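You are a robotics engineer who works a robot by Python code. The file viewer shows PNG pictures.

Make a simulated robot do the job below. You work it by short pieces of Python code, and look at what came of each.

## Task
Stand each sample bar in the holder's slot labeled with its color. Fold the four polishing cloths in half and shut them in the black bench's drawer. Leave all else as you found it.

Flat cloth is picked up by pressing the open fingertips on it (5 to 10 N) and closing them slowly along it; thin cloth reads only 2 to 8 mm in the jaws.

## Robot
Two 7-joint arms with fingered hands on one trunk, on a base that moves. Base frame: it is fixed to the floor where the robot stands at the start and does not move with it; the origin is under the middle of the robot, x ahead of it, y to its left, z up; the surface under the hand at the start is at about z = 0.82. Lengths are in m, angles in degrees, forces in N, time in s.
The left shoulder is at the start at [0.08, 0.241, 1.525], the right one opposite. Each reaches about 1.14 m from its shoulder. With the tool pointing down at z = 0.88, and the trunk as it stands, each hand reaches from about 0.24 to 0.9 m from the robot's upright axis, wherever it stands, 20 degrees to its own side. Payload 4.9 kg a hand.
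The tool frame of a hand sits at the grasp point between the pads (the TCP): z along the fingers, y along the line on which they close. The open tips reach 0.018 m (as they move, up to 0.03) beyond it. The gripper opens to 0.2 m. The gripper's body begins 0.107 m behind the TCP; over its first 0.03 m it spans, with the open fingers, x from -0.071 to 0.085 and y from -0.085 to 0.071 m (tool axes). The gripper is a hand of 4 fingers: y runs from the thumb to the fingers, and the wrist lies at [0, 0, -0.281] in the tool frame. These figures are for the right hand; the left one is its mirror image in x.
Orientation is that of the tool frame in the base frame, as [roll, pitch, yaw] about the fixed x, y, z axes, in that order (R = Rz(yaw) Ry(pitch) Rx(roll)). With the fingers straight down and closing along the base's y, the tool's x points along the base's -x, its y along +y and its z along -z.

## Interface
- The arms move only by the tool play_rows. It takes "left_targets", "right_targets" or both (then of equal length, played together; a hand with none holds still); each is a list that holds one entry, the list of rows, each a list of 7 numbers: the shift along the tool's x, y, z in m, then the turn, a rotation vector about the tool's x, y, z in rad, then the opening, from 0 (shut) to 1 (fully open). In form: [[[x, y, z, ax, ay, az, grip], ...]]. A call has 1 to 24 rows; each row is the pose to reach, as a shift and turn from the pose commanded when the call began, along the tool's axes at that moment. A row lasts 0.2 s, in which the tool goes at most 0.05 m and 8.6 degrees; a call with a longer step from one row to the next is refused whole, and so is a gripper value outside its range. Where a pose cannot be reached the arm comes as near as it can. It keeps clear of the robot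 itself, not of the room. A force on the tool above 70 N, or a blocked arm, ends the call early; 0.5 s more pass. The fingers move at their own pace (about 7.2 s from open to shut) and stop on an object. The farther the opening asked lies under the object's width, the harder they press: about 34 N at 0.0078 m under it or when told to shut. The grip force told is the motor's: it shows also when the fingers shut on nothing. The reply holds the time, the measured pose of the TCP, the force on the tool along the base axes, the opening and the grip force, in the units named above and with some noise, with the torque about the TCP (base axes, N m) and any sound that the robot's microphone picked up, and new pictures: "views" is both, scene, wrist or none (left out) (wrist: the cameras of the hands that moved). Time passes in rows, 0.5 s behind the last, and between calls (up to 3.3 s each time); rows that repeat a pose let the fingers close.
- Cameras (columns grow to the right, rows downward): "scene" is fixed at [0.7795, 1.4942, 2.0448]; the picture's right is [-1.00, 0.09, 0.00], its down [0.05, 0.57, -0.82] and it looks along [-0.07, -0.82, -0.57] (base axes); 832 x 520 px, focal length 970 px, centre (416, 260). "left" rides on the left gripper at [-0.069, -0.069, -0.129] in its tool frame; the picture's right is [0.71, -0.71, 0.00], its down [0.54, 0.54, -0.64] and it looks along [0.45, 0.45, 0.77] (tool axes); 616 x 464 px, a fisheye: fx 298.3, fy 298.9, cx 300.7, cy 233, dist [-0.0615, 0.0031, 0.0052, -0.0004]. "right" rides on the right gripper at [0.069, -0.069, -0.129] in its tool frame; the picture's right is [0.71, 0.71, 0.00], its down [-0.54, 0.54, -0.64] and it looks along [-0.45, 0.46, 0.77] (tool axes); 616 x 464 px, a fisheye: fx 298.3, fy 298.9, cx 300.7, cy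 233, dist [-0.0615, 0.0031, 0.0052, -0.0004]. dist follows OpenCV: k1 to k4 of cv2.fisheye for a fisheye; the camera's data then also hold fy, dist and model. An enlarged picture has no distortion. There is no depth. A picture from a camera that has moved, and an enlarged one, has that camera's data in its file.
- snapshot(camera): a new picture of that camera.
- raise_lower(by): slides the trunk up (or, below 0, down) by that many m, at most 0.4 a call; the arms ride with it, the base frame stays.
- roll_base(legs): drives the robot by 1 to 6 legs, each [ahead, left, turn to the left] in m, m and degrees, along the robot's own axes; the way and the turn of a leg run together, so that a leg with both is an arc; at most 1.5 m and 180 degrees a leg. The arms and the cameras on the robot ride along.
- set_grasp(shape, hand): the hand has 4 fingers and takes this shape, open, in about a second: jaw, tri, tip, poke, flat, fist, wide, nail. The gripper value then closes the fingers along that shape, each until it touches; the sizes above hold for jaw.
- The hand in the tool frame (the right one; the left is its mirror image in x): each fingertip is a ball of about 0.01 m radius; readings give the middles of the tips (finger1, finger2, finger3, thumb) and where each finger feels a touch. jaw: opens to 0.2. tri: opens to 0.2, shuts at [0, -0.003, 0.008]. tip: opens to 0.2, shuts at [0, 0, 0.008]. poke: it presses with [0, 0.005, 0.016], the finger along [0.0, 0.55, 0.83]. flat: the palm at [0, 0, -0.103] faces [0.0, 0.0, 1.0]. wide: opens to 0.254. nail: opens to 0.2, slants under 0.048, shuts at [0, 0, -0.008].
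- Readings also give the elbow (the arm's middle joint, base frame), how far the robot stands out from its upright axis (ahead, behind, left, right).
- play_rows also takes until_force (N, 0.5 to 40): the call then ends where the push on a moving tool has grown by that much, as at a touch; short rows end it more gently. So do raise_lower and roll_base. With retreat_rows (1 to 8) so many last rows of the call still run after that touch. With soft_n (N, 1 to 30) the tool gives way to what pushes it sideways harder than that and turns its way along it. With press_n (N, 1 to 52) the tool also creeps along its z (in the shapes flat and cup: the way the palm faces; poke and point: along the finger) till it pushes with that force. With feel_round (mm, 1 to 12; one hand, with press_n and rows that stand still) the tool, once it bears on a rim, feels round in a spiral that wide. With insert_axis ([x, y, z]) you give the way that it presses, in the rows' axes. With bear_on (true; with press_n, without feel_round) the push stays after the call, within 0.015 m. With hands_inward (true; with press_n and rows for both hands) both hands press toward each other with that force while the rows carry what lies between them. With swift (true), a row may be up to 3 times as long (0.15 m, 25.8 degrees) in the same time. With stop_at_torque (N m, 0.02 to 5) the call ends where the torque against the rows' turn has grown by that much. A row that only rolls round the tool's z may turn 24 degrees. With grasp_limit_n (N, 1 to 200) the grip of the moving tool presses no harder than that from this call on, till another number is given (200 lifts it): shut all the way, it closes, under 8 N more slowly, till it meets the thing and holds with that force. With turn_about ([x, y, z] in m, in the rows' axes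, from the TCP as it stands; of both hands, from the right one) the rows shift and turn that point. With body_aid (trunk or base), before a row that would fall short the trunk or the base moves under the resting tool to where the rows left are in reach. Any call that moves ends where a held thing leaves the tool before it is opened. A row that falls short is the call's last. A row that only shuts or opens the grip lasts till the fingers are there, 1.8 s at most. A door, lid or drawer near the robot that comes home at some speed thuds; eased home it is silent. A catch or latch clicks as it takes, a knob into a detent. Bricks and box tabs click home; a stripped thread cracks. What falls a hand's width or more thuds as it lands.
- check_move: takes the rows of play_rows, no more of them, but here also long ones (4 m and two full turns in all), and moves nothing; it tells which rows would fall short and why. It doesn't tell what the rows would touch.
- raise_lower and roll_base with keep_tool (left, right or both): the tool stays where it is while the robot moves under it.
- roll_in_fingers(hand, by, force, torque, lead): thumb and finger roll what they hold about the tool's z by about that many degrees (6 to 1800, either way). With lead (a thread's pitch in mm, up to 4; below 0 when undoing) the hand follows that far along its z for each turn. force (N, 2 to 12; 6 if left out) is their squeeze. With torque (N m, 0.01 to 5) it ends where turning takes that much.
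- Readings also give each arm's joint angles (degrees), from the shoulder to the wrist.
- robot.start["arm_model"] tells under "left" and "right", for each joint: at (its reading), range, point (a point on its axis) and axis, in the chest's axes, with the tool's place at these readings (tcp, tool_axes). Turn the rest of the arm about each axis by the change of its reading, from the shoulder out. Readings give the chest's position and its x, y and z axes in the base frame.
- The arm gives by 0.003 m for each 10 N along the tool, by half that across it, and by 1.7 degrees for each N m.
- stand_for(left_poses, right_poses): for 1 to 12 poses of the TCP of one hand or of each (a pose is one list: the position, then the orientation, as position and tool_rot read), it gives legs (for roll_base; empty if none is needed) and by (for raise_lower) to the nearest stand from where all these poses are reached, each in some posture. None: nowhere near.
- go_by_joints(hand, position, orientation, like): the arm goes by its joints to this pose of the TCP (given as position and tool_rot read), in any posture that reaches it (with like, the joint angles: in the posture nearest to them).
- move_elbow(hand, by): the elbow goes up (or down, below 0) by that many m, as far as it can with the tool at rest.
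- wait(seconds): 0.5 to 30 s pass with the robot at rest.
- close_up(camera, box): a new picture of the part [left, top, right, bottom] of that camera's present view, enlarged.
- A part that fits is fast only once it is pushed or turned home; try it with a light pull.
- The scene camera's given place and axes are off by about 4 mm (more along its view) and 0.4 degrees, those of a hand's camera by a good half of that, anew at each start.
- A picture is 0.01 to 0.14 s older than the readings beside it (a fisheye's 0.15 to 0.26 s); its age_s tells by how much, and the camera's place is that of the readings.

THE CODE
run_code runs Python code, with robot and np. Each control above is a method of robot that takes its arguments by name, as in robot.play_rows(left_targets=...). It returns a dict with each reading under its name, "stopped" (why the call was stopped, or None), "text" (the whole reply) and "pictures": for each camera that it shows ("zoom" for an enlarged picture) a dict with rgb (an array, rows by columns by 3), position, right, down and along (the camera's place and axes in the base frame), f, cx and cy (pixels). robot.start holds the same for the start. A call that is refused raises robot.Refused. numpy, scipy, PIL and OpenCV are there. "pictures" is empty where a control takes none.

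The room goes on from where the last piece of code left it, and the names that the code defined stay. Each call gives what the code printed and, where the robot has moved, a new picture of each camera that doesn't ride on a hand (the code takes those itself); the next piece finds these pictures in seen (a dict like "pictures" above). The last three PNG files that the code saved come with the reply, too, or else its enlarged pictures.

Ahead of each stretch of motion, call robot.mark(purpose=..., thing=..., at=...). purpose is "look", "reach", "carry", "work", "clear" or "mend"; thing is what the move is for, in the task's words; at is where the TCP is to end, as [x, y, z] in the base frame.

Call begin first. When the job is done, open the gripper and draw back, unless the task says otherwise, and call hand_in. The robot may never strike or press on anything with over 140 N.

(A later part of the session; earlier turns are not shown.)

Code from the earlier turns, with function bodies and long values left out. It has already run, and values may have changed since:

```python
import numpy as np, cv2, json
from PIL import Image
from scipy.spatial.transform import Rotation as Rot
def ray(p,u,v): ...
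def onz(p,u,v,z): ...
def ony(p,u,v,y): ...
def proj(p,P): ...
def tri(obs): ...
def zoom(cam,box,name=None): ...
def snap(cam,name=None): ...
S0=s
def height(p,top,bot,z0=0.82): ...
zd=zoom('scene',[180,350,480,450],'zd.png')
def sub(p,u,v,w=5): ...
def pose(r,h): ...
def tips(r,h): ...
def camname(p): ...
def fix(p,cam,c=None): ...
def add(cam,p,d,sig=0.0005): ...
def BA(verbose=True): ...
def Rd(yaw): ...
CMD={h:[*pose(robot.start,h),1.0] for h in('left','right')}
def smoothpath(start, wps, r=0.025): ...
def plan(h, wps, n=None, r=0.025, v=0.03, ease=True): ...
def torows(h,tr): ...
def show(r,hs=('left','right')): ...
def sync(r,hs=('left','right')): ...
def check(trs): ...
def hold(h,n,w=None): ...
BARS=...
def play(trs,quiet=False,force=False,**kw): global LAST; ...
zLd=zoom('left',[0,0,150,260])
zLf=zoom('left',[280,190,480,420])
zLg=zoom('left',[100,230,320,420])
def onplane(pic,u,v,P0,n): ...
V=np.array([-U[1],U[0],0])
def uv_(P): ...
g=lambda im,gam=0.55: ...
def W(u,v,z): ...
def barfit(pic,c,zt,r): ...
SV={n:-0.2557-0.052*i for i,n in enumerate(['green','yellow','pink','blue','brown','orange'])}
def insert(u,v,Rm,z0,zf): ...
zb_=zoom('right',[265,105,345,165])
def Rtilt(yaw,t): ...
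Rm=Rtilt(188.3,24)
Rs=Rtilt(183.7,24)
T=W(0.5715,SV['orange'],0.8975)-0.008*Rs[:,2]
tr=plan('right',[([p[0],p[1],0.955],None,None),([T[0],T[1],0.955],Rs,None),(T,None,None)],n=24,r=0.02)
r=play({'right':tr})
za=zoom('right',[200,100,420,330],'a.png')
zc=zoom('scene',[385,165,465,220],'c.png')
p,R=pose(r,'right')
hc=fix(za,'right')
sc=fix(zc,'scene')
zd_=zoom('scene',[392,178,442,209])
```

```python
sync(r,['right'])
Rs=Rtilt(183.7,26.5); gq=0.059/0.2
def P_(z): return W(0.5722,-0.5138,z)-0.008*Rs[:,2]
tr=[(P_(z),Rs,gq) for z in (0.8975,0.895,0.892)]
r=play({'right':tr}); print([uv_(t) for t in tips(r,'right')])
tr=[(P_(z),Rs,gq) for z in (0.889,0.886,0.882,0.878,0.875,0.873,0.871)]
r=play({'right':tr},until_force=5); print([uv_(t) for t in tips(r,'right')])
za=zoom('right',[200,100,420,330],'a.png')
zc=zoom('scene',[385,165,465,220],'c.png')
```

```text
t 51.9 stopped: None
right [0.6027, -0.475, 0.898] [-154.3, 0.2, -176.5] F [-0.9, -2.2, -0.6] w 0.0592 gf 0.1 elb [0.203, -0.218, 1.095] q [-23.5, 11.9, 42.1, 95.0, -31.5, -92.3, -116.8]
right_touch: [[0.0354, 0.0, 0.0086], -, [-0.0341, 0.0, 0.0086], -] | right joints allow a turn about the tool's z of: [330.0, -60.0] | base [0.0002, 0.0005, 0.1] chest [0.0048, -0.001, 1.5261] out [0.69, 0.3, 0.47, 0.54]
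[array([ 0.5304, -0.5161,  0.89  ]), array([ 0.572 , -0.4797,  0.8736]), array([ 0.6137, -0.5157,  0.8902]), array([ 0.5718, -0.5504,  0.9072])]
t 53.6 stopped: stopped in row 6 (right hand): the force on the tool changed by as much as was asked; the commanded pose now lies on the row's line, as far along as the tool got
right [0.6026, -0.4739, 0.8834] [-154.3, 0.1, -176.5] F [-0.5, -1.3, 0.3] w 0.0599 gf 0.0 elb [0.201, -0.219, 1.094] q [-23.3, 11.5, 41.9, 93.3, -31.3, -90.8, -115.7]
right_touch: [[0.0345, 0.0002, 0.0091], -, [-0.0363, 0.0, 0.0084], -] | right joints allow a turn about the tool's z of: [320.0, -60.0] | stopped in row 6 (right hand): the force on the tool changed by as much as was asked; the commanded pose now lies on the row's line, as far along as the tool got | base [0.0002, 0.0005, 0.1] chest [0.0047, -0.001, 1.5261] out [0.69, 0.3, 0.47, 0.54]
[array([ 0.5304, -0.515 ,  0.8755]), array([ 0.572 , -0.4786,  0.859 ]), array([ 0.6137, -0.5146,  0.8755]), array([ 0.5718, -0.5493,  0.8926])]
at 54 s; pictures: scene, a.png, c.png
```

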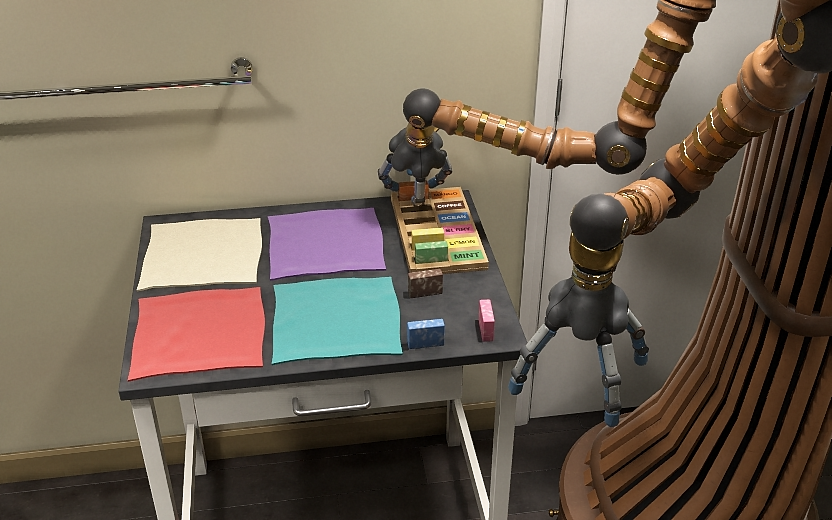

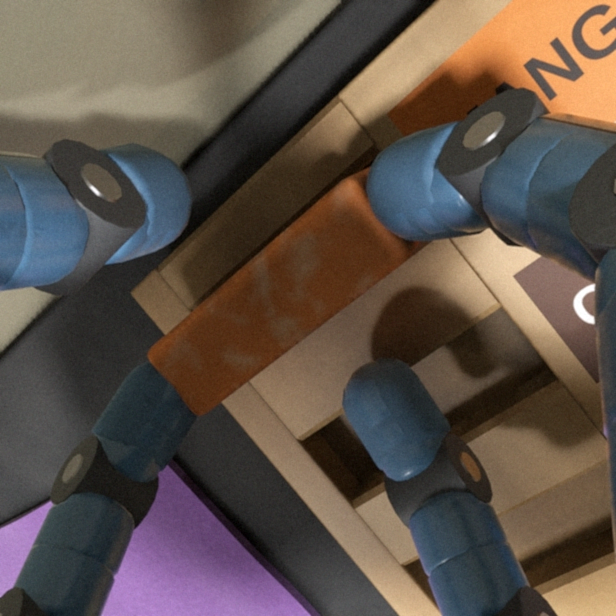

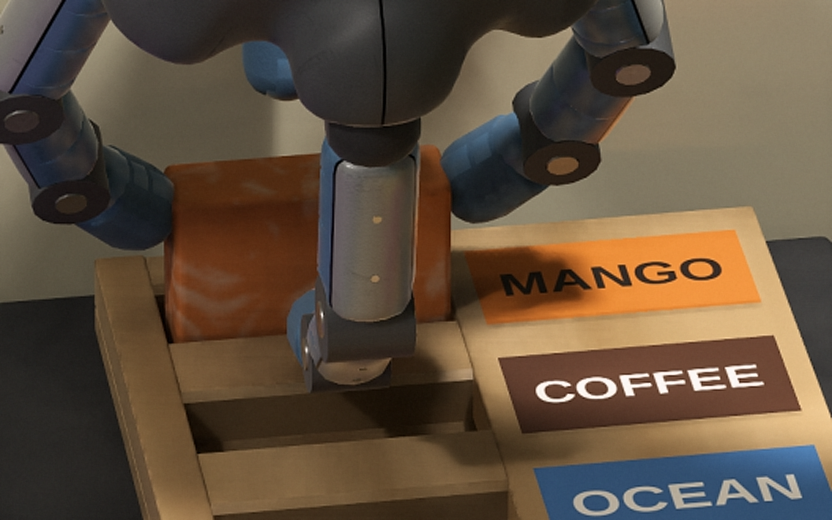

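```python
robot.mark(purpose='clear',thing='orange sample bar',at=[0.602,-0.465,0.93])
p,R,_=CMD['right']
tr=[(p+V*d+np.array([0,0,z]),R,0.075/0.2) for d,z in ((0.001,0),(0.002,0),(0.003,0.0005),(0.004,0.003))]
r=play({'right':tr})
robot.mark(purpose='reach',thing='brown sample bar',at=[0.6091,-0.1265,0.875])
p=CMD['right'][0]
tr=plan('right',[([p[0],p[1]+0.006,0.935],None,None),([0.6091,-0.1265,0.925],Rd(143.2),0.048),([0.6091,-0.1265,0.896],None,None)],n=20,r=0.02)
tr=[(p,R,(0.375 if i<4 else 0.24)) for i,(p,R,_) in enumerate(tr)]
r=play({'right':tr}); print(r['right_fingertips'])
za=zoom('right',[230,120,390,330],'a.png')
zc=zoom('scene',[385,165,465,220],'c.png')
```

```text
t 55.3 stopped: None
right [0.6024, -0.4702, 0.8861] [-154.3, 0.2, -176.4] F [0.0, -1.5, -2.9] w 0.0748 gf 0.1 elb [0.199, -0.219, 1.094] q [-23.7, 11.3, 41.6, 93.8, -31.2, -91.3, -115.3]
right_touch: [[0.0352, 0.0005, 0.0065], -, [-0.0348, -0.0003, 0.0075], -] | right joints allow a turn about the tool's z of: [320.0, -60.0] | base [0.0002, 0.0005, 0.1] chest [0.0047, -0.0011, 1.5261] out [0.69, 0.3, 0.47, 0.54]
t 59.8 stopped: None
right [0.6091, -0.1259, 0.8961] [-179.9, -0.1, 143.1] F [-0.1, 0.4, -0.7] w 0.0474 gf 0.1 elb [0.199, -0.147, 1.104] q [-49.6, 15.6, 45.6, 95.3, -11.5, -106.0, -51.2]
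right joints allow a turn about the tool's z of: [80.0, -130.0] | base [0.0002, 0.0005, 0.1] chest [0.0048, 0.0001, 1.5264] out [0.68, 0.3, 0.47, 0.35]
[[0.0327, -0.0001, 0.0088], [-0.0001, 0.0326, 0.0086], [-0.0338, 0.0002, 0.0086], [-0.0004, -0.0339, 0.0073]]
at 60 s; pictures: scene, a.png, c.png
```

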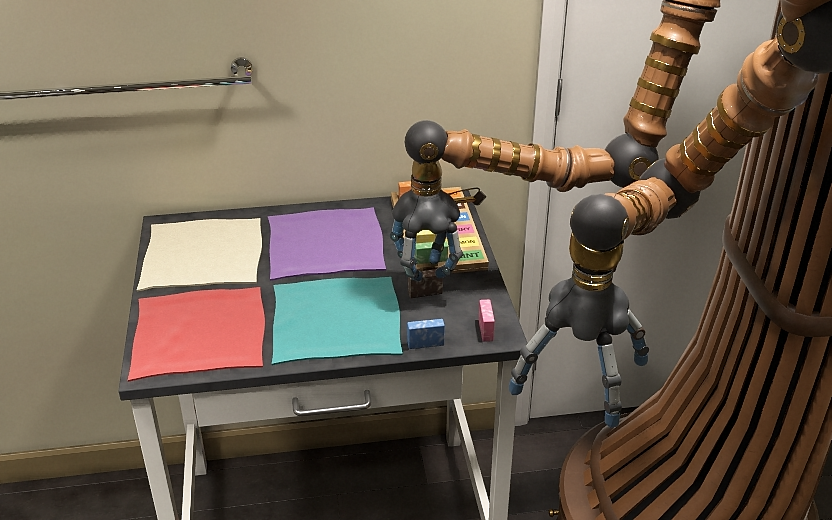

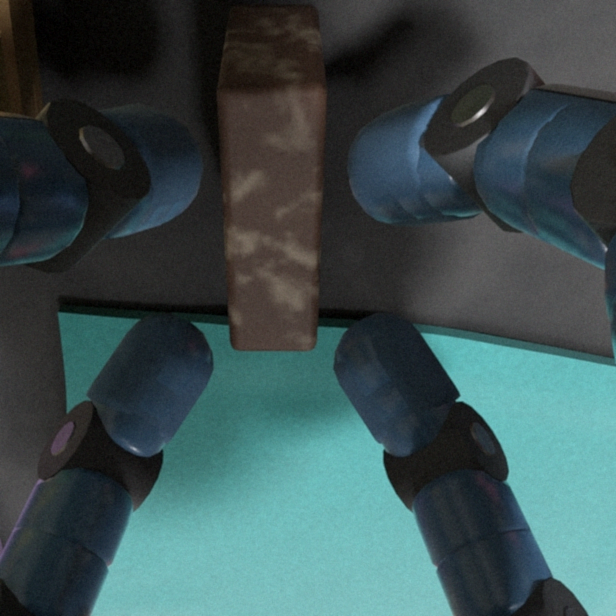

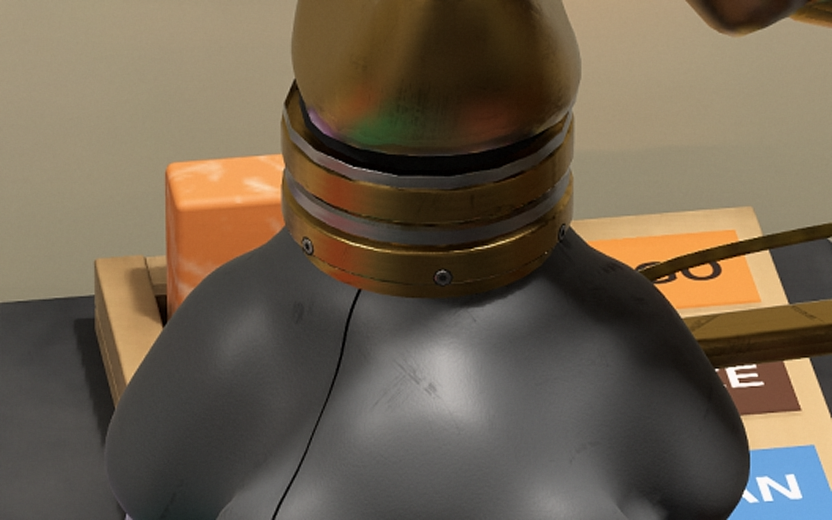

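```python
T,a=barfit(za,[(231,350),(316,350),(327,87),(218,88)],0.8735,r); print(T,a)
def pickcarry(name,T,a,u=0.5695,n=22,via=None):
    tr=plan('right',[([T[0],T[1],0.875],Rd(135+a),None)],n=4)
    r=play({'right':tr},quiet=True)
    r=play({'right':hold('right',2,0.0)},grasp_limit_n=12)
    assert 0.028<r['right_width']<0.040 and r['right_gripper_force']>8
    robot.mark(purpose='carry',thing=name+' sample bar',at=list(W(u,SV[name],0.8815)))
    p=CMD['right'][0]
    tr=plan('right',[([p[0],p[1],0.952],None,None),(W(u,SV[name],0.952),Rd(138.8),None),(W(u,SV[name],0.904),None,None)],n=n,r=0.018)
    r=play({'right':tr})
    global zb_,za,zc
    zb_=zoom('right',[265,105,345,165]);Image.fromarray(g(zb_['rgb'])).save('b.png')
    za=zoom('right',[230,120,390,330],'a.png')
    uu,vv=proj(S0,W(0.572,SV[name],0.865))[0]
    zc=zoom('scene',[int(uu)-35,int(vv)-22,int(uu)+35,int(vv)+22]);Image.fromarray(g(zc['rgb'],0.7)).save('c.png')
    print(uv_(pose(r,'right')[0])); return r
r=pickcarry('brown',T,a,n=23)
```

```text
centre [ 0.6111 -0.1236  0.8735] L 0.0685 ang 8.2 along 0.0024 across 0.0019
[ 0.6079 -0.1265  0.8735] 8.228130542674732
t 63.2 stopped: None
right [0.6083, -0.1267, 0.8742] [-179.9, -0.1, 143.1] F [-1.7, -1.7, -0.5] w 0.0335 gf 12.3 elb [0.195, -0.152, 1.101] q [-49.5, 14.8, 45.5, 93.1, -10.8, -103.2, -50.6]
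left_mean force: [0.01, -0.48, 0.97] | right_mean force: [-1.64, -1.04, -0.01] | right_touch: [[0.0184, -0.0032, 0.0069], [-0.0023, 0.0187, 0.0064], [-0.0188, 0.004, 0.0075], [0.0051, -0.0194, 0.0067]] | right joints allow a turn about the tool's z of: [90.0, -130.0] | base [0.0002, 0.0005, 0.1] chest [0.0047, 0.0002, 1.5263] out [0.68, 0.3, 0.47, 0.35]
t 69.0 stopped: None
right [0.5975, -0.4277, 0.9037] [-179.9, 0.2, 138.9] F [-2.2, -2.1, -2.7] w 0.0341 gf 12.0 elb [0.248, -0.209, 1.112] q [-22.0, 18.8, 52.8, 94.9, -15.6, -105.7, -82.7]
right_touch: [[0.0197, -0.0044, 0.008], [-0.0036, 0.0189, 0.0073], [-0.019, 0.0042, 0.0071], [0.0055, -0.02, 0.0072]] | right joints allow a turn about the tool's z of: [300.0, -100.0] | base [0.0002, 0.0005, 0.1] chest [0.005, -0.0011, 1.5267] out [0.67, 0.3, 0.47, 0.5]
[ 0.5695 -0.4644  0.9037]
at 69 s; pictures: scene, b.png, a.png, c.png
```

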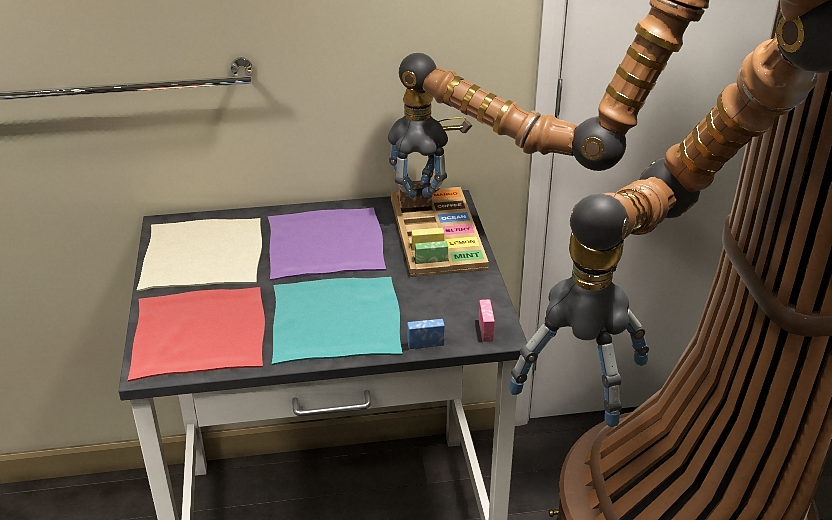

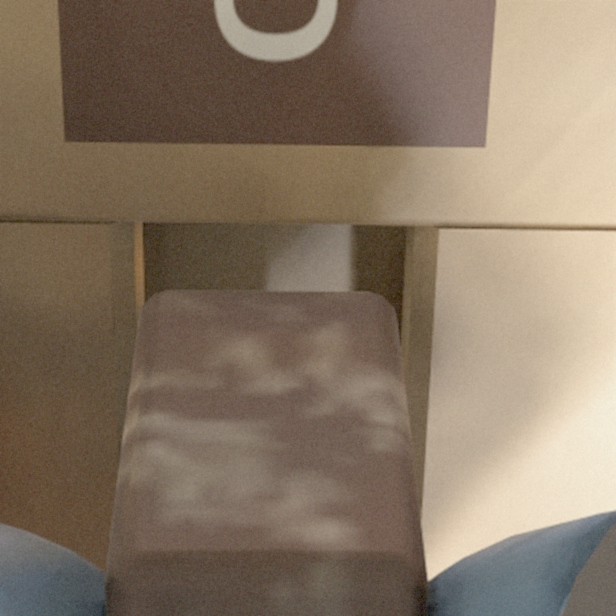

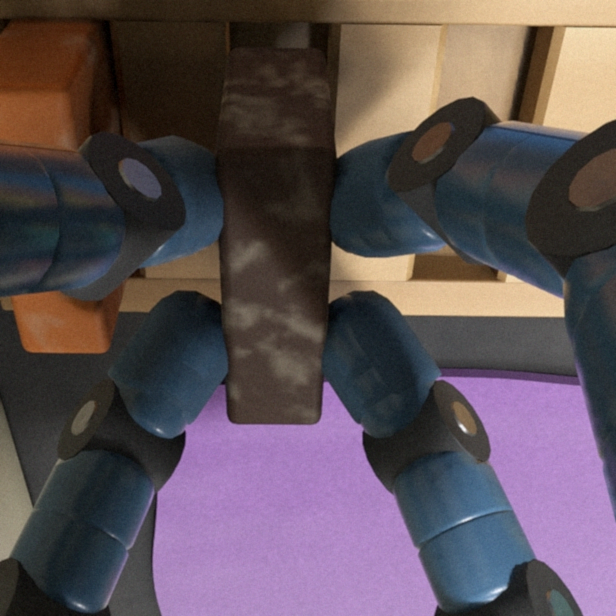

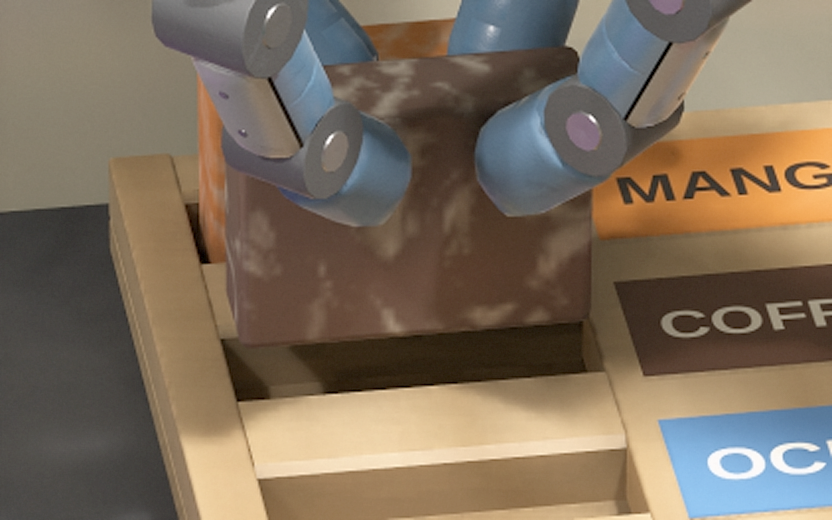

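```python
def offs(slot,bar,sslot,sbar,zb):
    hc=fix(zb_,'right'); sc=fix(zc,'scene')
    a=np.mean([uv_(onz(hc,*q,0.8447)) for q in slot],0); b=np.mean([uv_(onz(hc,*q,zb+0.0008)) for q in bar],0)
    print('hand: near gap',(b-a)[0].round(4),'dv',(b-a)[1].round(4))
    if sslot:
        a2=np.mean([uv_(onz(sc,*q,0.8447)) for q in sslot],0); b2=np.mean([uv_(onz(sc,*q,zb)) for q in sbar],0)
        print('scene: du',(b2-a2)[0].round(4),'front face - bevel edge',(b2-a2)[1].round(4))
offs([(109,222),(438,227)],[(143,290),(394,292)],[(237,402),(605,371)],[(238,346),(591,319)],0.8235+0.0295)
barfit(za,[(227,423),(322,424),(335,149),(218,148)],0.903,r)
```

```text
hand: near gap 0.0025 dv -0.0004
scene: du 0.0003 front face - bevel edge -0.0067
centre [ 0.6026 -0.4248  0.903 ] L 0.0703 ang 3.7 along 0.0053 across 0.0026
at 69 s; pictures: none, as the robot has not moved
```

```python
pu=uv_(CMD['right'][0])
r=insert(pu[0]-0.0005,pu[1]+0.0006,CMD['right'][1],0.904,0.881)
print(uv_(pose(r,'right')[0]))
def leave_to(name,nxt,n):
    robot.mark(purpose='clear',thing=name+' sample bar',at=[*CMD['right'][0][:2],0.92])
    r=play({'right':hold('right',2,0.044)},quiet=True)
    x,y,a=BARS[nxt]
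    robot.mark(purpose='reach',thing=nxt+' sample bar',at=[x,y,0.875])
    p=CMD['right'][0]
    tr=plan('right',[([p[0],p[1],0.922],None,None),([x,y,0.922],Rd(135+a),0.05),([x,y,0.896],None,None)],n=n,r=0.016)
    tr=[(p,R,(0.22 if i<4 else 0.25)) for i,(p,R,_) in enumerate(tr)]
    r=play({'right':tr})
    global za
    za=zoom('right',[230,120,390,330],'a.png'); return r
BARS['blue']=(0.6242,0.0372,3.2); BARS['pink']=(0.5022,0.0065,88.0)
assert r['right_position'][2]<0.884
r=leave_to('brown','blue',20)
zc=zoom('scene',[385,165,465,220],'c.png')
```

```text
t 71.3 stopped: stopped in row 9 (right hand): the force on the tool changed by as much as was asked; the commanded pose now lies on the row's line, as far along as the tool got
right [0.5965, -0.4264, 0.8809] [-179.8, 0.1, 138.9] F [-2.2, 0.2, 0.1] w 0.0337 gf 12.1 elb [0.241, -0.211, 1.109] q [-22.1, 17.8, 52.8, 92.6, -14.6, -102.9, -81.7]
right_touch: [[0.0201, -0.0043, 0.0082], [-0.0046, 0.0197, 0.0074], [-0.0182, 0.0043, 0.0073], [0.0047, -0.0204, 0.0073]] | right joints allow a turn about the tool's z of: [300.0, -100.0] | stopped in row 9 (right hand): the force on the tool changed by as much as was asked; the commanded pose now lies on the row's line, as far along as the tool got | base [0.0002, 0.0005, 0.1] chest [0.0048, -0.0011, 1.5267] out [0.67, 0.3, 0.47, 0.5]
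[ 0.5685 -0.463   0.8809]
t 77.7 stopped: None
right [0.6254, 0.0372, 0.8979] [179.7, -0.2, 137.9] F [-1.1, 1.4, -1.1] w 0.0493 gf 0.0 elb [0.231, -0.096, 1.13] q [-49.7, 23.1, 31.8, 83.0, -12.0, -102.4, -30.5]
right joints allow a turn about the tool's z of: [0.0, -150.0] | base [0.0002, 0.0005, 0.1] chest [0.0049, 0.001, 1.5267] out [0.7, 0.3, 0.47, 0.35]
at 78 s; pictures: scene, a.png, c.png
```

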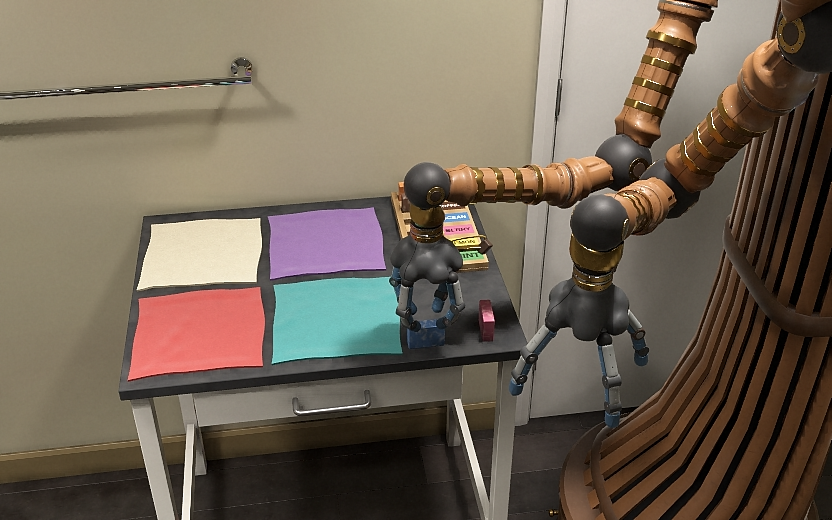

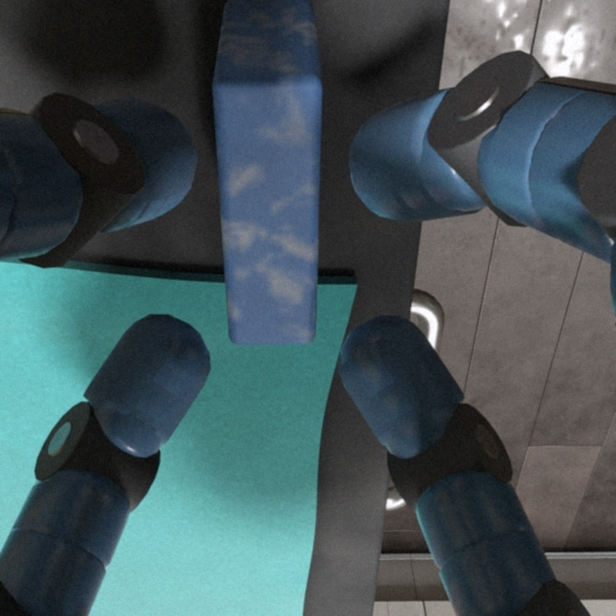

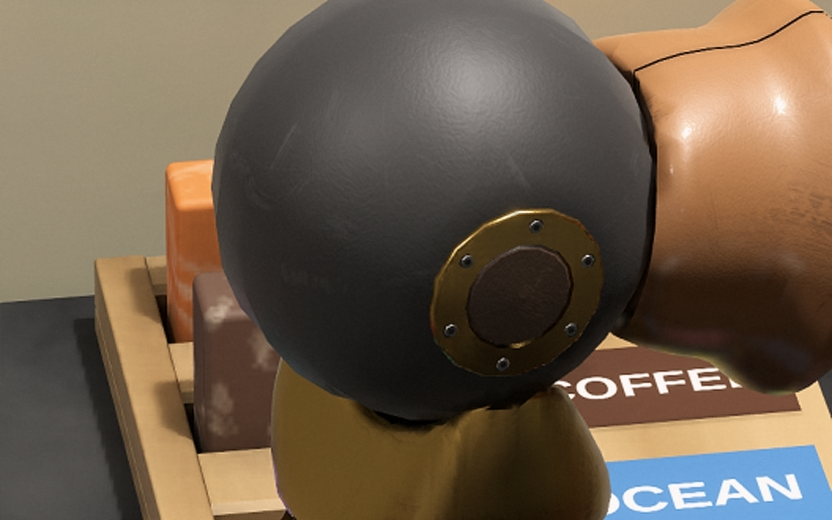

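```python
zH1=za; RH1=snap('right'); zH2=zoom('right',[300,170,420,290])
sync(r,['right'])
T,a=barfit(za,[(229,343),(314,344),(322,80),(215,81)],0.8735,r); print(T,a)
r=pickcarry('blue',T,a,u=0.5688,n=24)
```

```text
centre [0.627  0.0385 0.8735] L 0.0686 ang 3.3 along 0.0016 across 0.0012
[0.6235 0.0359 0.8735] 3.310980967563968
t 80.5 stopped: None
right [0.6238, 0.0351, 0.8744] [-179.8, 0.1, 138.4] F [-1.8, 1.5, -0.9] w 0.0312 gf 12.2 elb [0.229, -0.1, 1.128] q [-49.4, 22.6, 31.4, 80.4, -11.9, -99.7, -30.5]
left_mean force: [-0.05, -0.59, 1.05] | right_mean force: [-1.21, 0.63, -0.27] | right_touch: [[0.0213, -0.0016, 0.0066], [-0.0024, 0.0188, 0.0067], [-0.0184, 0.0028, 0.0057], [0.0055, -0.0173, 0.0067]] | right joints allow a turn about the tool's z of: [10.0, -150.0] | base [0.0002, 0.0005, 0.1] chest [0.005, 0.0009, 1.5267] out [0.7, 0.3, 0.47, 0.35]
t 86.3 stopped: None
right [0.5952, -0.3753, 0.9045] [-179.7, -0.1, 138.7] F [-1.3, 0.4, -1.1] w 0.031 gf 11.6 elb [0.216, -0.223, 1.099] q [-18.3, 13.4, 39.1, 97.7, -9.0, -107.9, -71.5]
right_touch: [[0.0211, -0.0029, 0.0074], [-0.0031, 0.0203, 0.008], [-0.0175, 0.004, 0.0062], [0.0041, -0.0165, 0.0068]] | right joints allow a turn about the tool's z of: [290.0, -100.0] | base [0.0002, 0.0005, 0.1] chest [0.0048, -0.001, 1.5268] out [0.67, 0.3, 0.47, 0.45]
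[ 0.5705 -0.4119  0.9045]
at 86 s; pictures: scene, b.png, a.png, c.png
```

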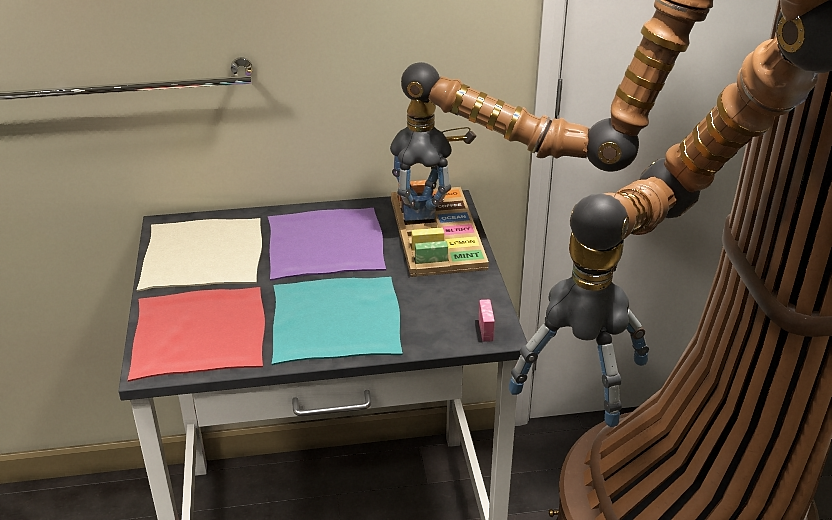

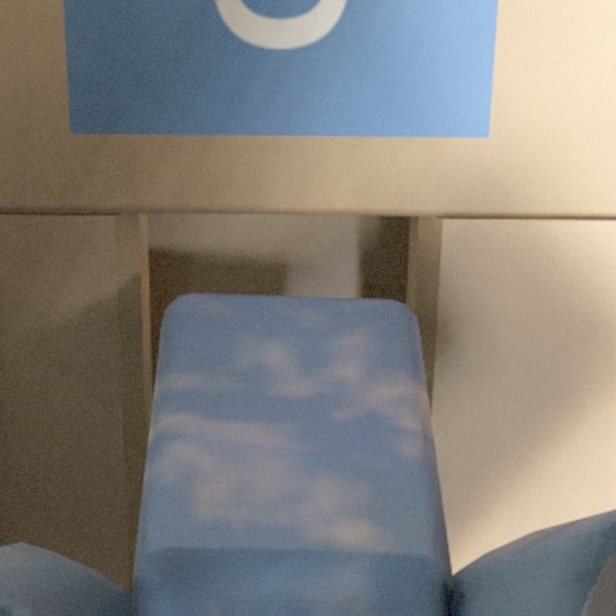

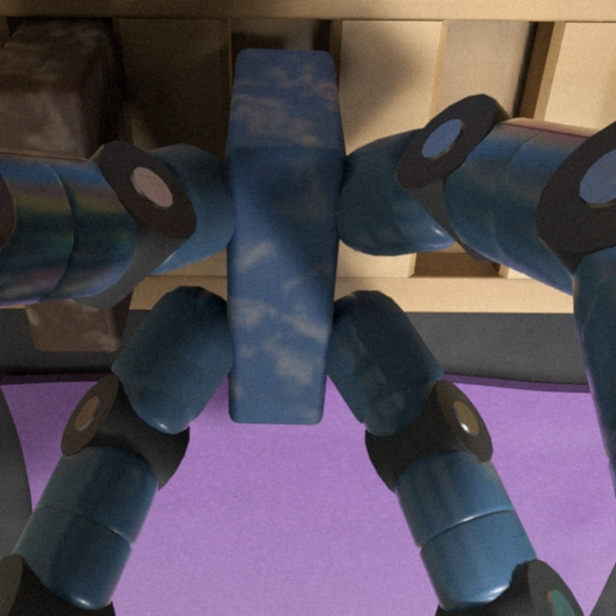

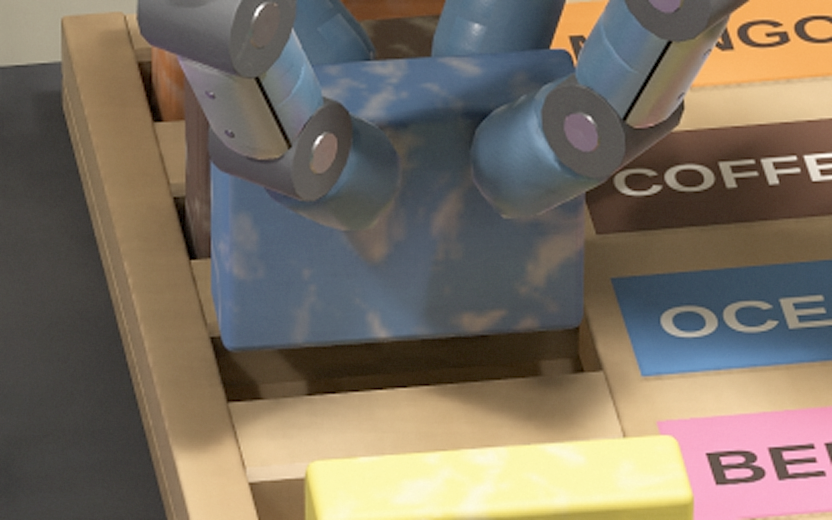

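```python
offs([(114,214),(441,218)],[(164,293),(416,300)],[(228,403),(602,371)],[(224,353),(583,327)],0.8235+0.0301)
barfit(za,[(229,423),(323,424),(344,151),(227,149)],0.9036,r)
print(uv_(CMD['right'][0]))
```

```text
hand: near gap 0.0035 dv 0.0011
scene: du 0.0018 front face - bevel edge -0.0031
centre [ 0.6003 -0.3715  0.9036] L 0.0698 ang 2.5 along 0.0052 across 0.0036
[ 0.5688 -0.4117  0.904 ]
at 86 s; pictures: none, as the robot has not moved
```

```python
def insert2(r,du,dv,dyaw,zf=0.881):
    m=uv_(pose(r,'right')[0]); tu,tv=m[0]+du,m[1]+dv
    pu=uv_(CMD['right'][0]); Rm=Rot.from_euler('z',dyaw,degrees=True).as_matrix()@CMD['right'][1]; gq=CMD['right'][2]
    u,v=pu[0]+du,pu[1]+dv
    r=play({'right':[(W(u,v,z),Rm,gq) for z in (0.902,0.8995,0.8975)]},quiet=True)
    m=uv_(pose(r,'right')[0]); print('resid',m[0]-tu,m[1]-tv,m[2]); u+=0.7*(tu-m[0]); v+=0.7*(tv-m[1])
    return play({'right':[(W(u,v,z),Rm,gq) for z in (0.8965,0.894,0.891,0.887,0.884,zf,zf-0.002,zf-0.004)]},until_force=5)
r=insert2(r,-0.0016,-0.0005,1.0)
print(uv_(pose(r,'right')[0]))
assert r['right_position'][2]<0.884
r=leave_to('blue','pink',21)
zc=zoom('scene',[385,165,495,275],'c.png')
```

```text
resid 0.00026489094132564617 -1.718836166886284e-05 0.8983
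t 89.6 stopped: stopped in row 8 (right hand): the force on the tool changed by as much as was asked; the commanded pose now lies on the row's line, as far along as the tool got
right [0.593, -0.3761, 0.8817] [-179.7, -0.1, 139.7] F [-0.1, 0.7, 0.0] w 0.0314 gf 12.1 elb [0.21, -0.226, 1.097] q [-18.1, 12.4, 38.7, 95.4, -8.2, -105.1, -71.9]
right_touch: [[0.0217, -0.0024, 0.0072], [-0.0029, 0.0199, 0.0082], [-0.0183, 0.0035, 0.0073], [0.0047, -0.0165, 0.007]] | right joints allow a turn about the tool's z of: [300.0, -100.0] | stopped in row 8 (right hand): the force on the tool changed by as much as was asked; the commanded pose now lies on the row's line, as far along as the tool got | base [0.0002, 0.0005, 0.1] chest [0.0047, -0.001, 1.5267] out [0.66, 0.3, 0.47, 0.45]
[ 0.5682 -0.4126  0.8817]
t 96.4 stopped: None
right [0.5008, 0.0062, 0.8952] [-179.9, 0.1, -136.9] F [0.1, 0.9, 0.7] w 0.0488 gf 0.0 elb [0.146, -0.195, 1.085] q [-39.5, 5.0, 9.5, 103.6, -1.0, -108.3, -103.4]
right joints allow a turn about the tool's z of: [280.0, -70.0] | base [0.0002, 0.0005, 0.1] chest [0.0042, 0.0004, 1.5268] out [0.57, 0.3, 0.47, 0.35]
at 96 s; pictures: scene, a.png, c.png
```

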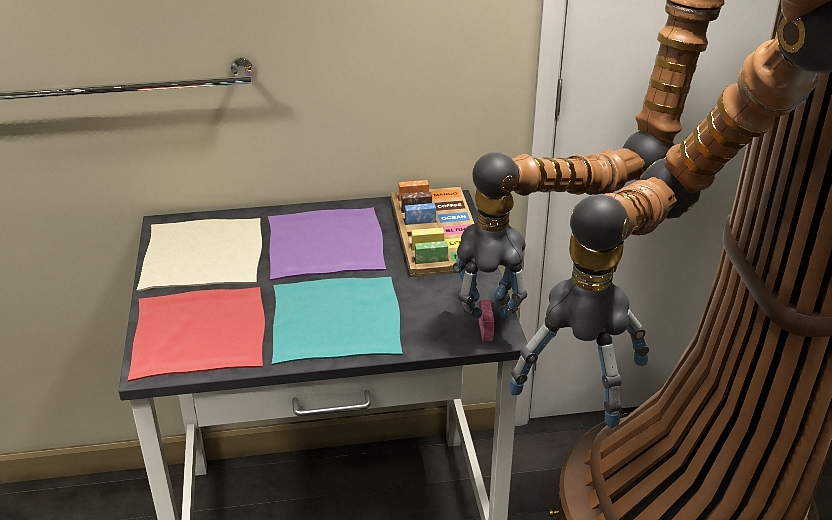

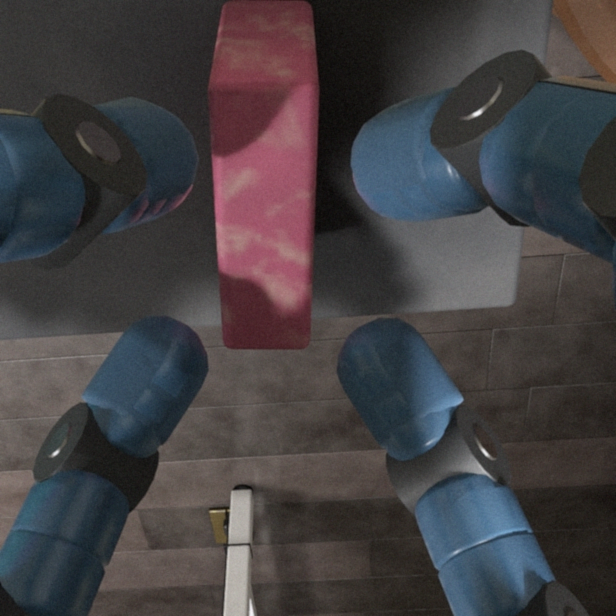

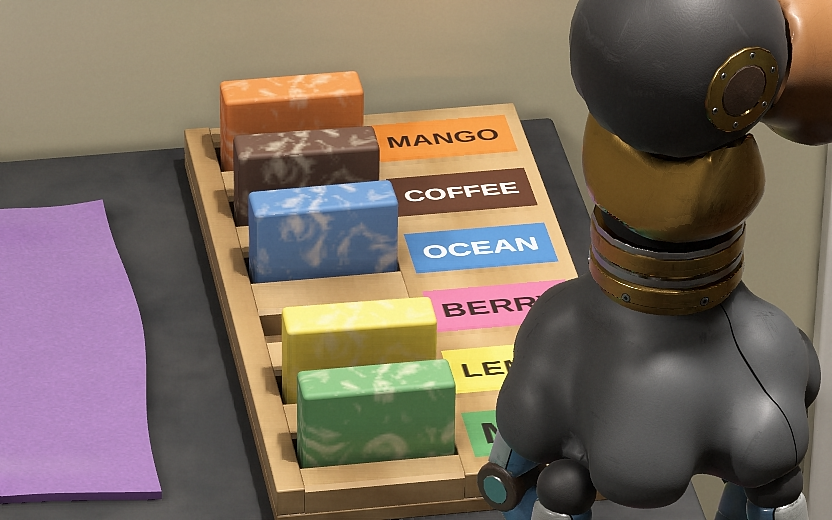

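```python
RP=snap('right'); zP=zoom('right',[220,230,400,400])
sync(r,['right'])
T,a=barfit(za,[(223,349),(310,349),(319,83),(208,83)],0.8735,r); print(T,a)
r=pickcarry('pink',T,a,u=0.5685,n=24)
```

```text
centre [0.5007 0.0092 0.8735] L 0.069 ang 88.3 along 0.003 across 0.0002
[0.503  0.0056 0.8735] 88.29026887847026
t 99.2 stopped: None
right [0.5033, 0.0057, 0.8752] [-179.9, 0.0, -136.4] F [-0.7, -0.9, -0.9] w 0.0318 gf 12.2 elb [0.145, -0.197, 1.085] q [-39.2, 4.8, 9.5, 101.0, -1.0, -105.7, -104.1]
left_mean force: [0.05, -0.54, 0.96] | right_mean force: [-0.79, -0.88, -0.7] | right_touch: [[0.0208, -0.0026, 0.0068], [-0.0031, 0.02, 0.0068], [-0.0182, 0.0023, 0.0068], [0.0057, -0.0177, 0.007]] | right joints allow a turn about the tool's z of: [280.0, -70.0] | base [0.0002, 0.0005, 0.1] chest [0.0042, 0.0004, 1.5268] out [0.58, 0.3, 0.47, 0.35]
t 110.4 stopped: None
right [0.591, -0.3232, 0.9034] [-180.0, 0.1, 138.9] F [0.5, -1.4, -1.2] w 0.032 gf 11.8 elb [0.197, -0.457, 1.151] q [71.3, 32.6, -87.8, 100.2, 32.9, -99.6, -26.6]
right_touch: [[0.0215, -0.0035, 0.0066], [-0.0027, 0.0198, 0.0076], [-0.018, 0.0034, 0.007], [0.0057, -0.0174, 0.0067]] | right joints allow a turn about the tool's z of: [220.0, -180.0] | base [0.0002, 0.0005, 0.1] chest [0.0048, -0.0018, 1.5265] out [0.66, 0.3, 0.47, 0.55]
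[ 0.5695 -0.3597  0.9034]
at 110 s; pictures: scene, b.png, a.png, c.png
```

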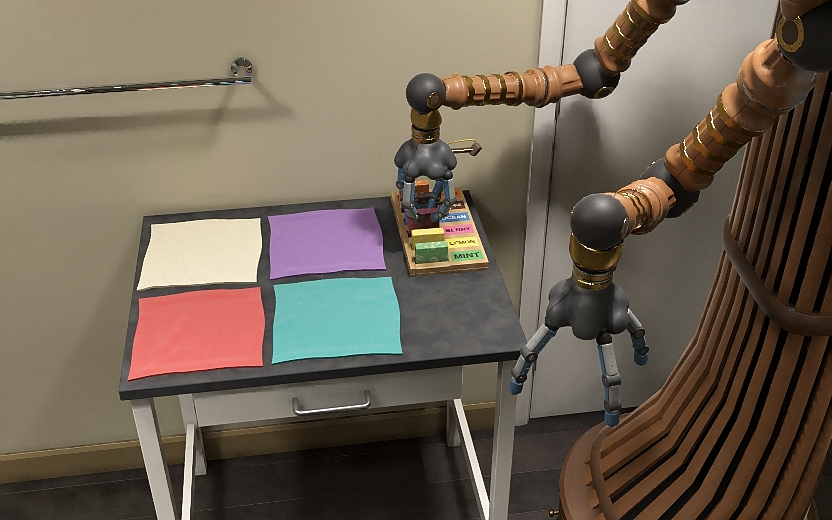

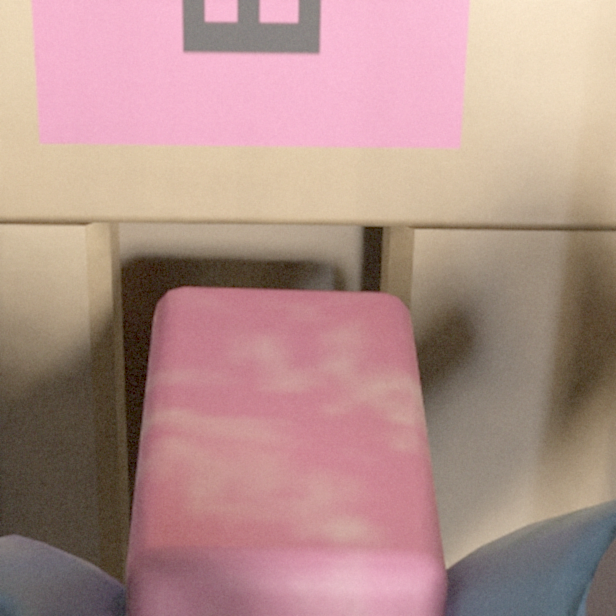

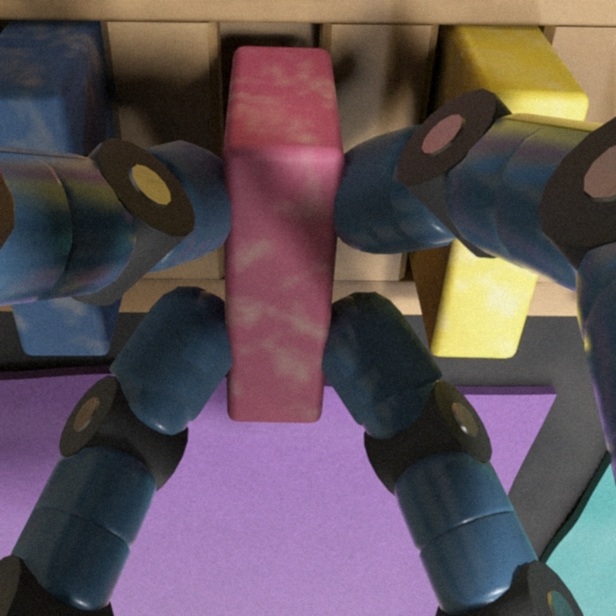

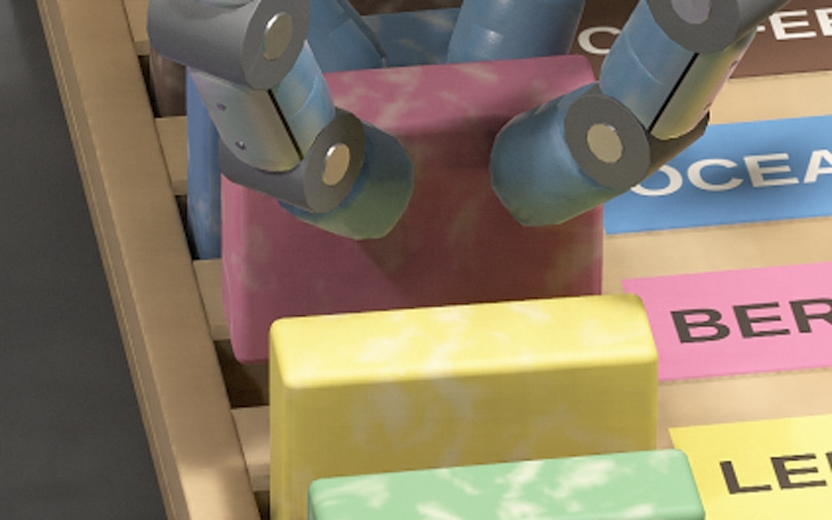

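```python
offs([(87,223),(415,227)],[(156,287),(408,294)],None,None,0.8235+0.0282)
_,a=barfit(za,[(228,421),(321,422),(343,150),(224,148)],0.9017,r)
sc=fix(zc,'scene'); print(uv_(onz(sc,237,363,0.8522)),uv_(onz(sc,230,409,0.8447)))
```

```text
hand: near gap 0.0028 dv 0.0027
centre [ 0.5965 -0.3197  0.9017] L 0.0701 ang 2.6 along 0.0057 across 0.0032
[ 0.6071 -0.3454  0.8522] [ 0.609  -0.3413  0.8447]
at 110 s; pictures: none, as the robot has not moved
```

```python
r=insert2(r,-0.0006,-0.0021,1.0,zf=0.882)
print(uv_(pose(r,'right')[0]))
assert r['right_position'][2]<0.885
robot.mark(purpose='clear',thing='pink sample bar',at=[*CMD['right'][0][:2],0.93])
r=play({'right':hold('right',2,0.043)})
za=zoom('right',[230,120,390,330],'a.png')
Image.fromarray(zH2['rgb']).save('b.png');Image.fromarray(RP['rgb']).save('c.png')
```

```text
resid 0.0002622555113498404 -8.31006986363736e-05 0.8975
t 113.6 stopped: stopped in row 8 (right hand): the force on the tool changed by as much as was asked; the commanded pose now lies on the row's line, as far along as the tool got
right [0.59, -0.3252, 0.8817] [-179.9, -0.1, 139.9] F [-2.3, -0.5, 1.3] w 0.0317 gf 11.7 elb [0.193, -0.454, 1.148] q [71.9, 32.0, -88.9, 97.8, 32.2, -97.1, -28.6]
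right_touch: [[0.0213, -0.0042, 0.0068], [-0.0027, 0.02, 0.0071], [-0.0185, 0.004, 0.0072], [0.0047, -0.017, 0.0084]] | right joints allow a turn about the tool's z of: [220.0, -180.0] | stopped in row 8 (right hand): the force on the tool changed by as much as was asked; the commanded pose now lies on the row's line, as far along as the tool got | base [0.0002, 0.0005, 0.1] chest [0.0046, -0.0018, 1.5265] out [0.66, 0.3, 0.47, 0.54]
[ 0.5684 -0.3616  0.8817]
t 115.3 stopped: None
right [0.5901, -0.3252, 0.8815] [-180.0, 0.0, 139.9] F [-2.0, -0.4, 1.0] w 0.0426 gf 0.1 elb [0.193, -0.454, 1.148] q [71.9, 32.0, -88.9, 97.8, 32.1, -97.1, -28.6]
left_mean force: [1.05, -0.61, 0.65] | right_mean force: [-1.86, -0.53, 1.32] | right joints allow a turn about the tool's z of: [220.0, -180.0] | base [0.0002, 0.0005, 0.1] chest [0.0046, -0.0018, 1.5265] out [0.66, 0.3, 0.47, 0.54]
at 115 s; pictures: scene, a.png, b.png, c.png
```

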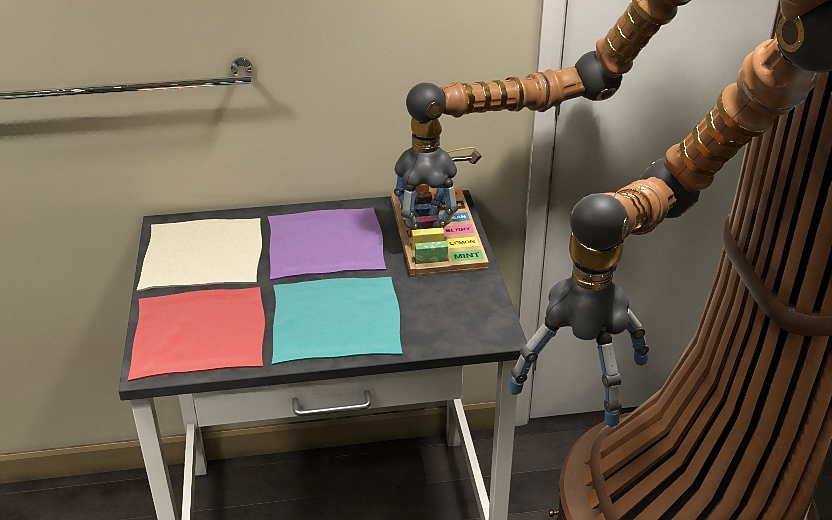

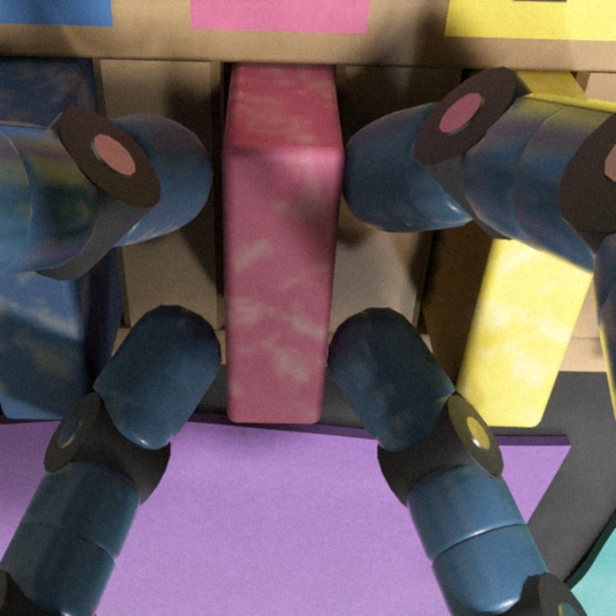

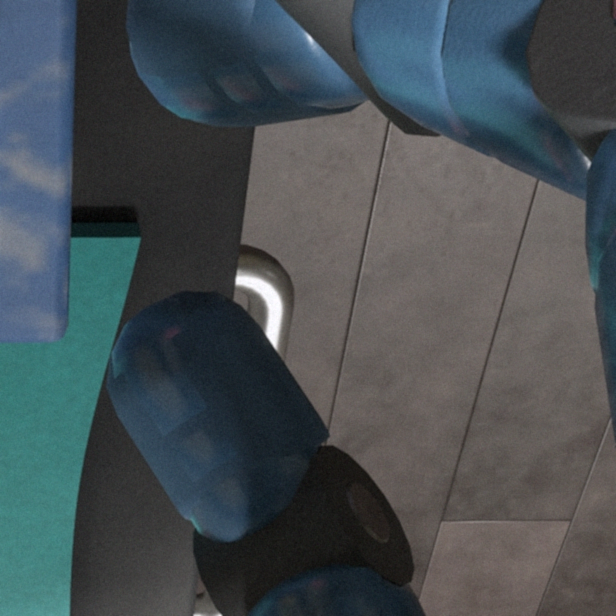

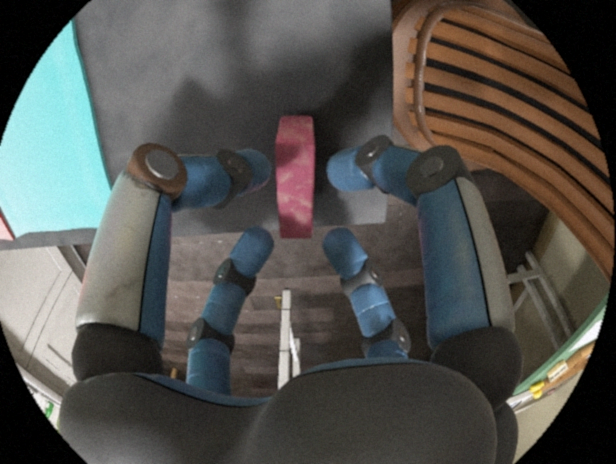

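```python
S1=snap('scene')
zs_d=zd
dr={'ftr':None}
sc=fix(zd,'scene'); lc=fix(zLd,'left')
print('handle root -x',tri([(sc,519,238),(lc,225,392)]),'root +x',tri([(sc,319,259),(lc,193,462)]))
print('handle bend -x',tri([(sc,519,277),(lc,258,421)]),'bend +x',tri([(sc,327,296),(lc,224,479)]))
print('front low -x',tri([(sc,780,256),(lc,322,264)]))
print('teal corner',tri([(sc,617,131),(lc,150,341)]),tri([(sc,255,158),(lc,90,491)]),'red',tri([(sc,230,165),(lc,95,501)]))
print('table corner',onz(lc,305,48,0.8225),onz(lc,75,585,0.8225))
print('floor objs',[onz(zLf,*q,0) for q in [(187,78),(271,189),(68,376)]],[onz(zLg,*q,0) for q in [(222,122),(488,273),(563,313)]])
print('RP leg',onz(RP,287,290,0))
zq1=zoom('scene',[120,205,280,305],'a.png'); zq2=zoom('scene',[255,195,415,295],'b.png'); zq3=zoom('scene',[115,265,415,395],'c.png')
```

```text
handle root -x (array([0.7436, 0.0745, 0.7416]), [0.0021, 0.0021]) root +x (array([0.8834, 0.0853, 0.7441]), [0.0025, 0.0025])
handle bend -x (array([0.7462, 0.1108, 0.7403]), [0.0034, 0.0034]) bend +x (array([0.8783, 0.1187, 0.7417]), [0.0036, 0.0036])
front low -x (array([0.5549, 0.0594, 0.6928]), [0.0012, 0.0012])
teal corner (array([0.6726, 0.0636, 0.8246]), [0.0014, 0.0014]) (array([0.9209, 0.0703, 0.8275]), [0.0029, 0.0029]) red (array([0.9377, 0.0756, 0.8266]), [0.0025, 0.0025])
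table corner [0.4197 0.0693 0.8225] [1.197  0.0872 0.8225]
floor objs [array([0.6068, 1.1732, 0.    ]), array([0.5739, 1.7092, 0.    ]), array([1.8178, 2.478 , 0.    ])] [array([1.9812, 0.7638, 0.    ]), array([1.8705, 1.9779, 0.    ]), array([1.8077, 2.4771, 0.    ])]
RP leg [0.6164 1.173  0.    ]
at 115 s; pictures: a.png, b.png, c.png
```

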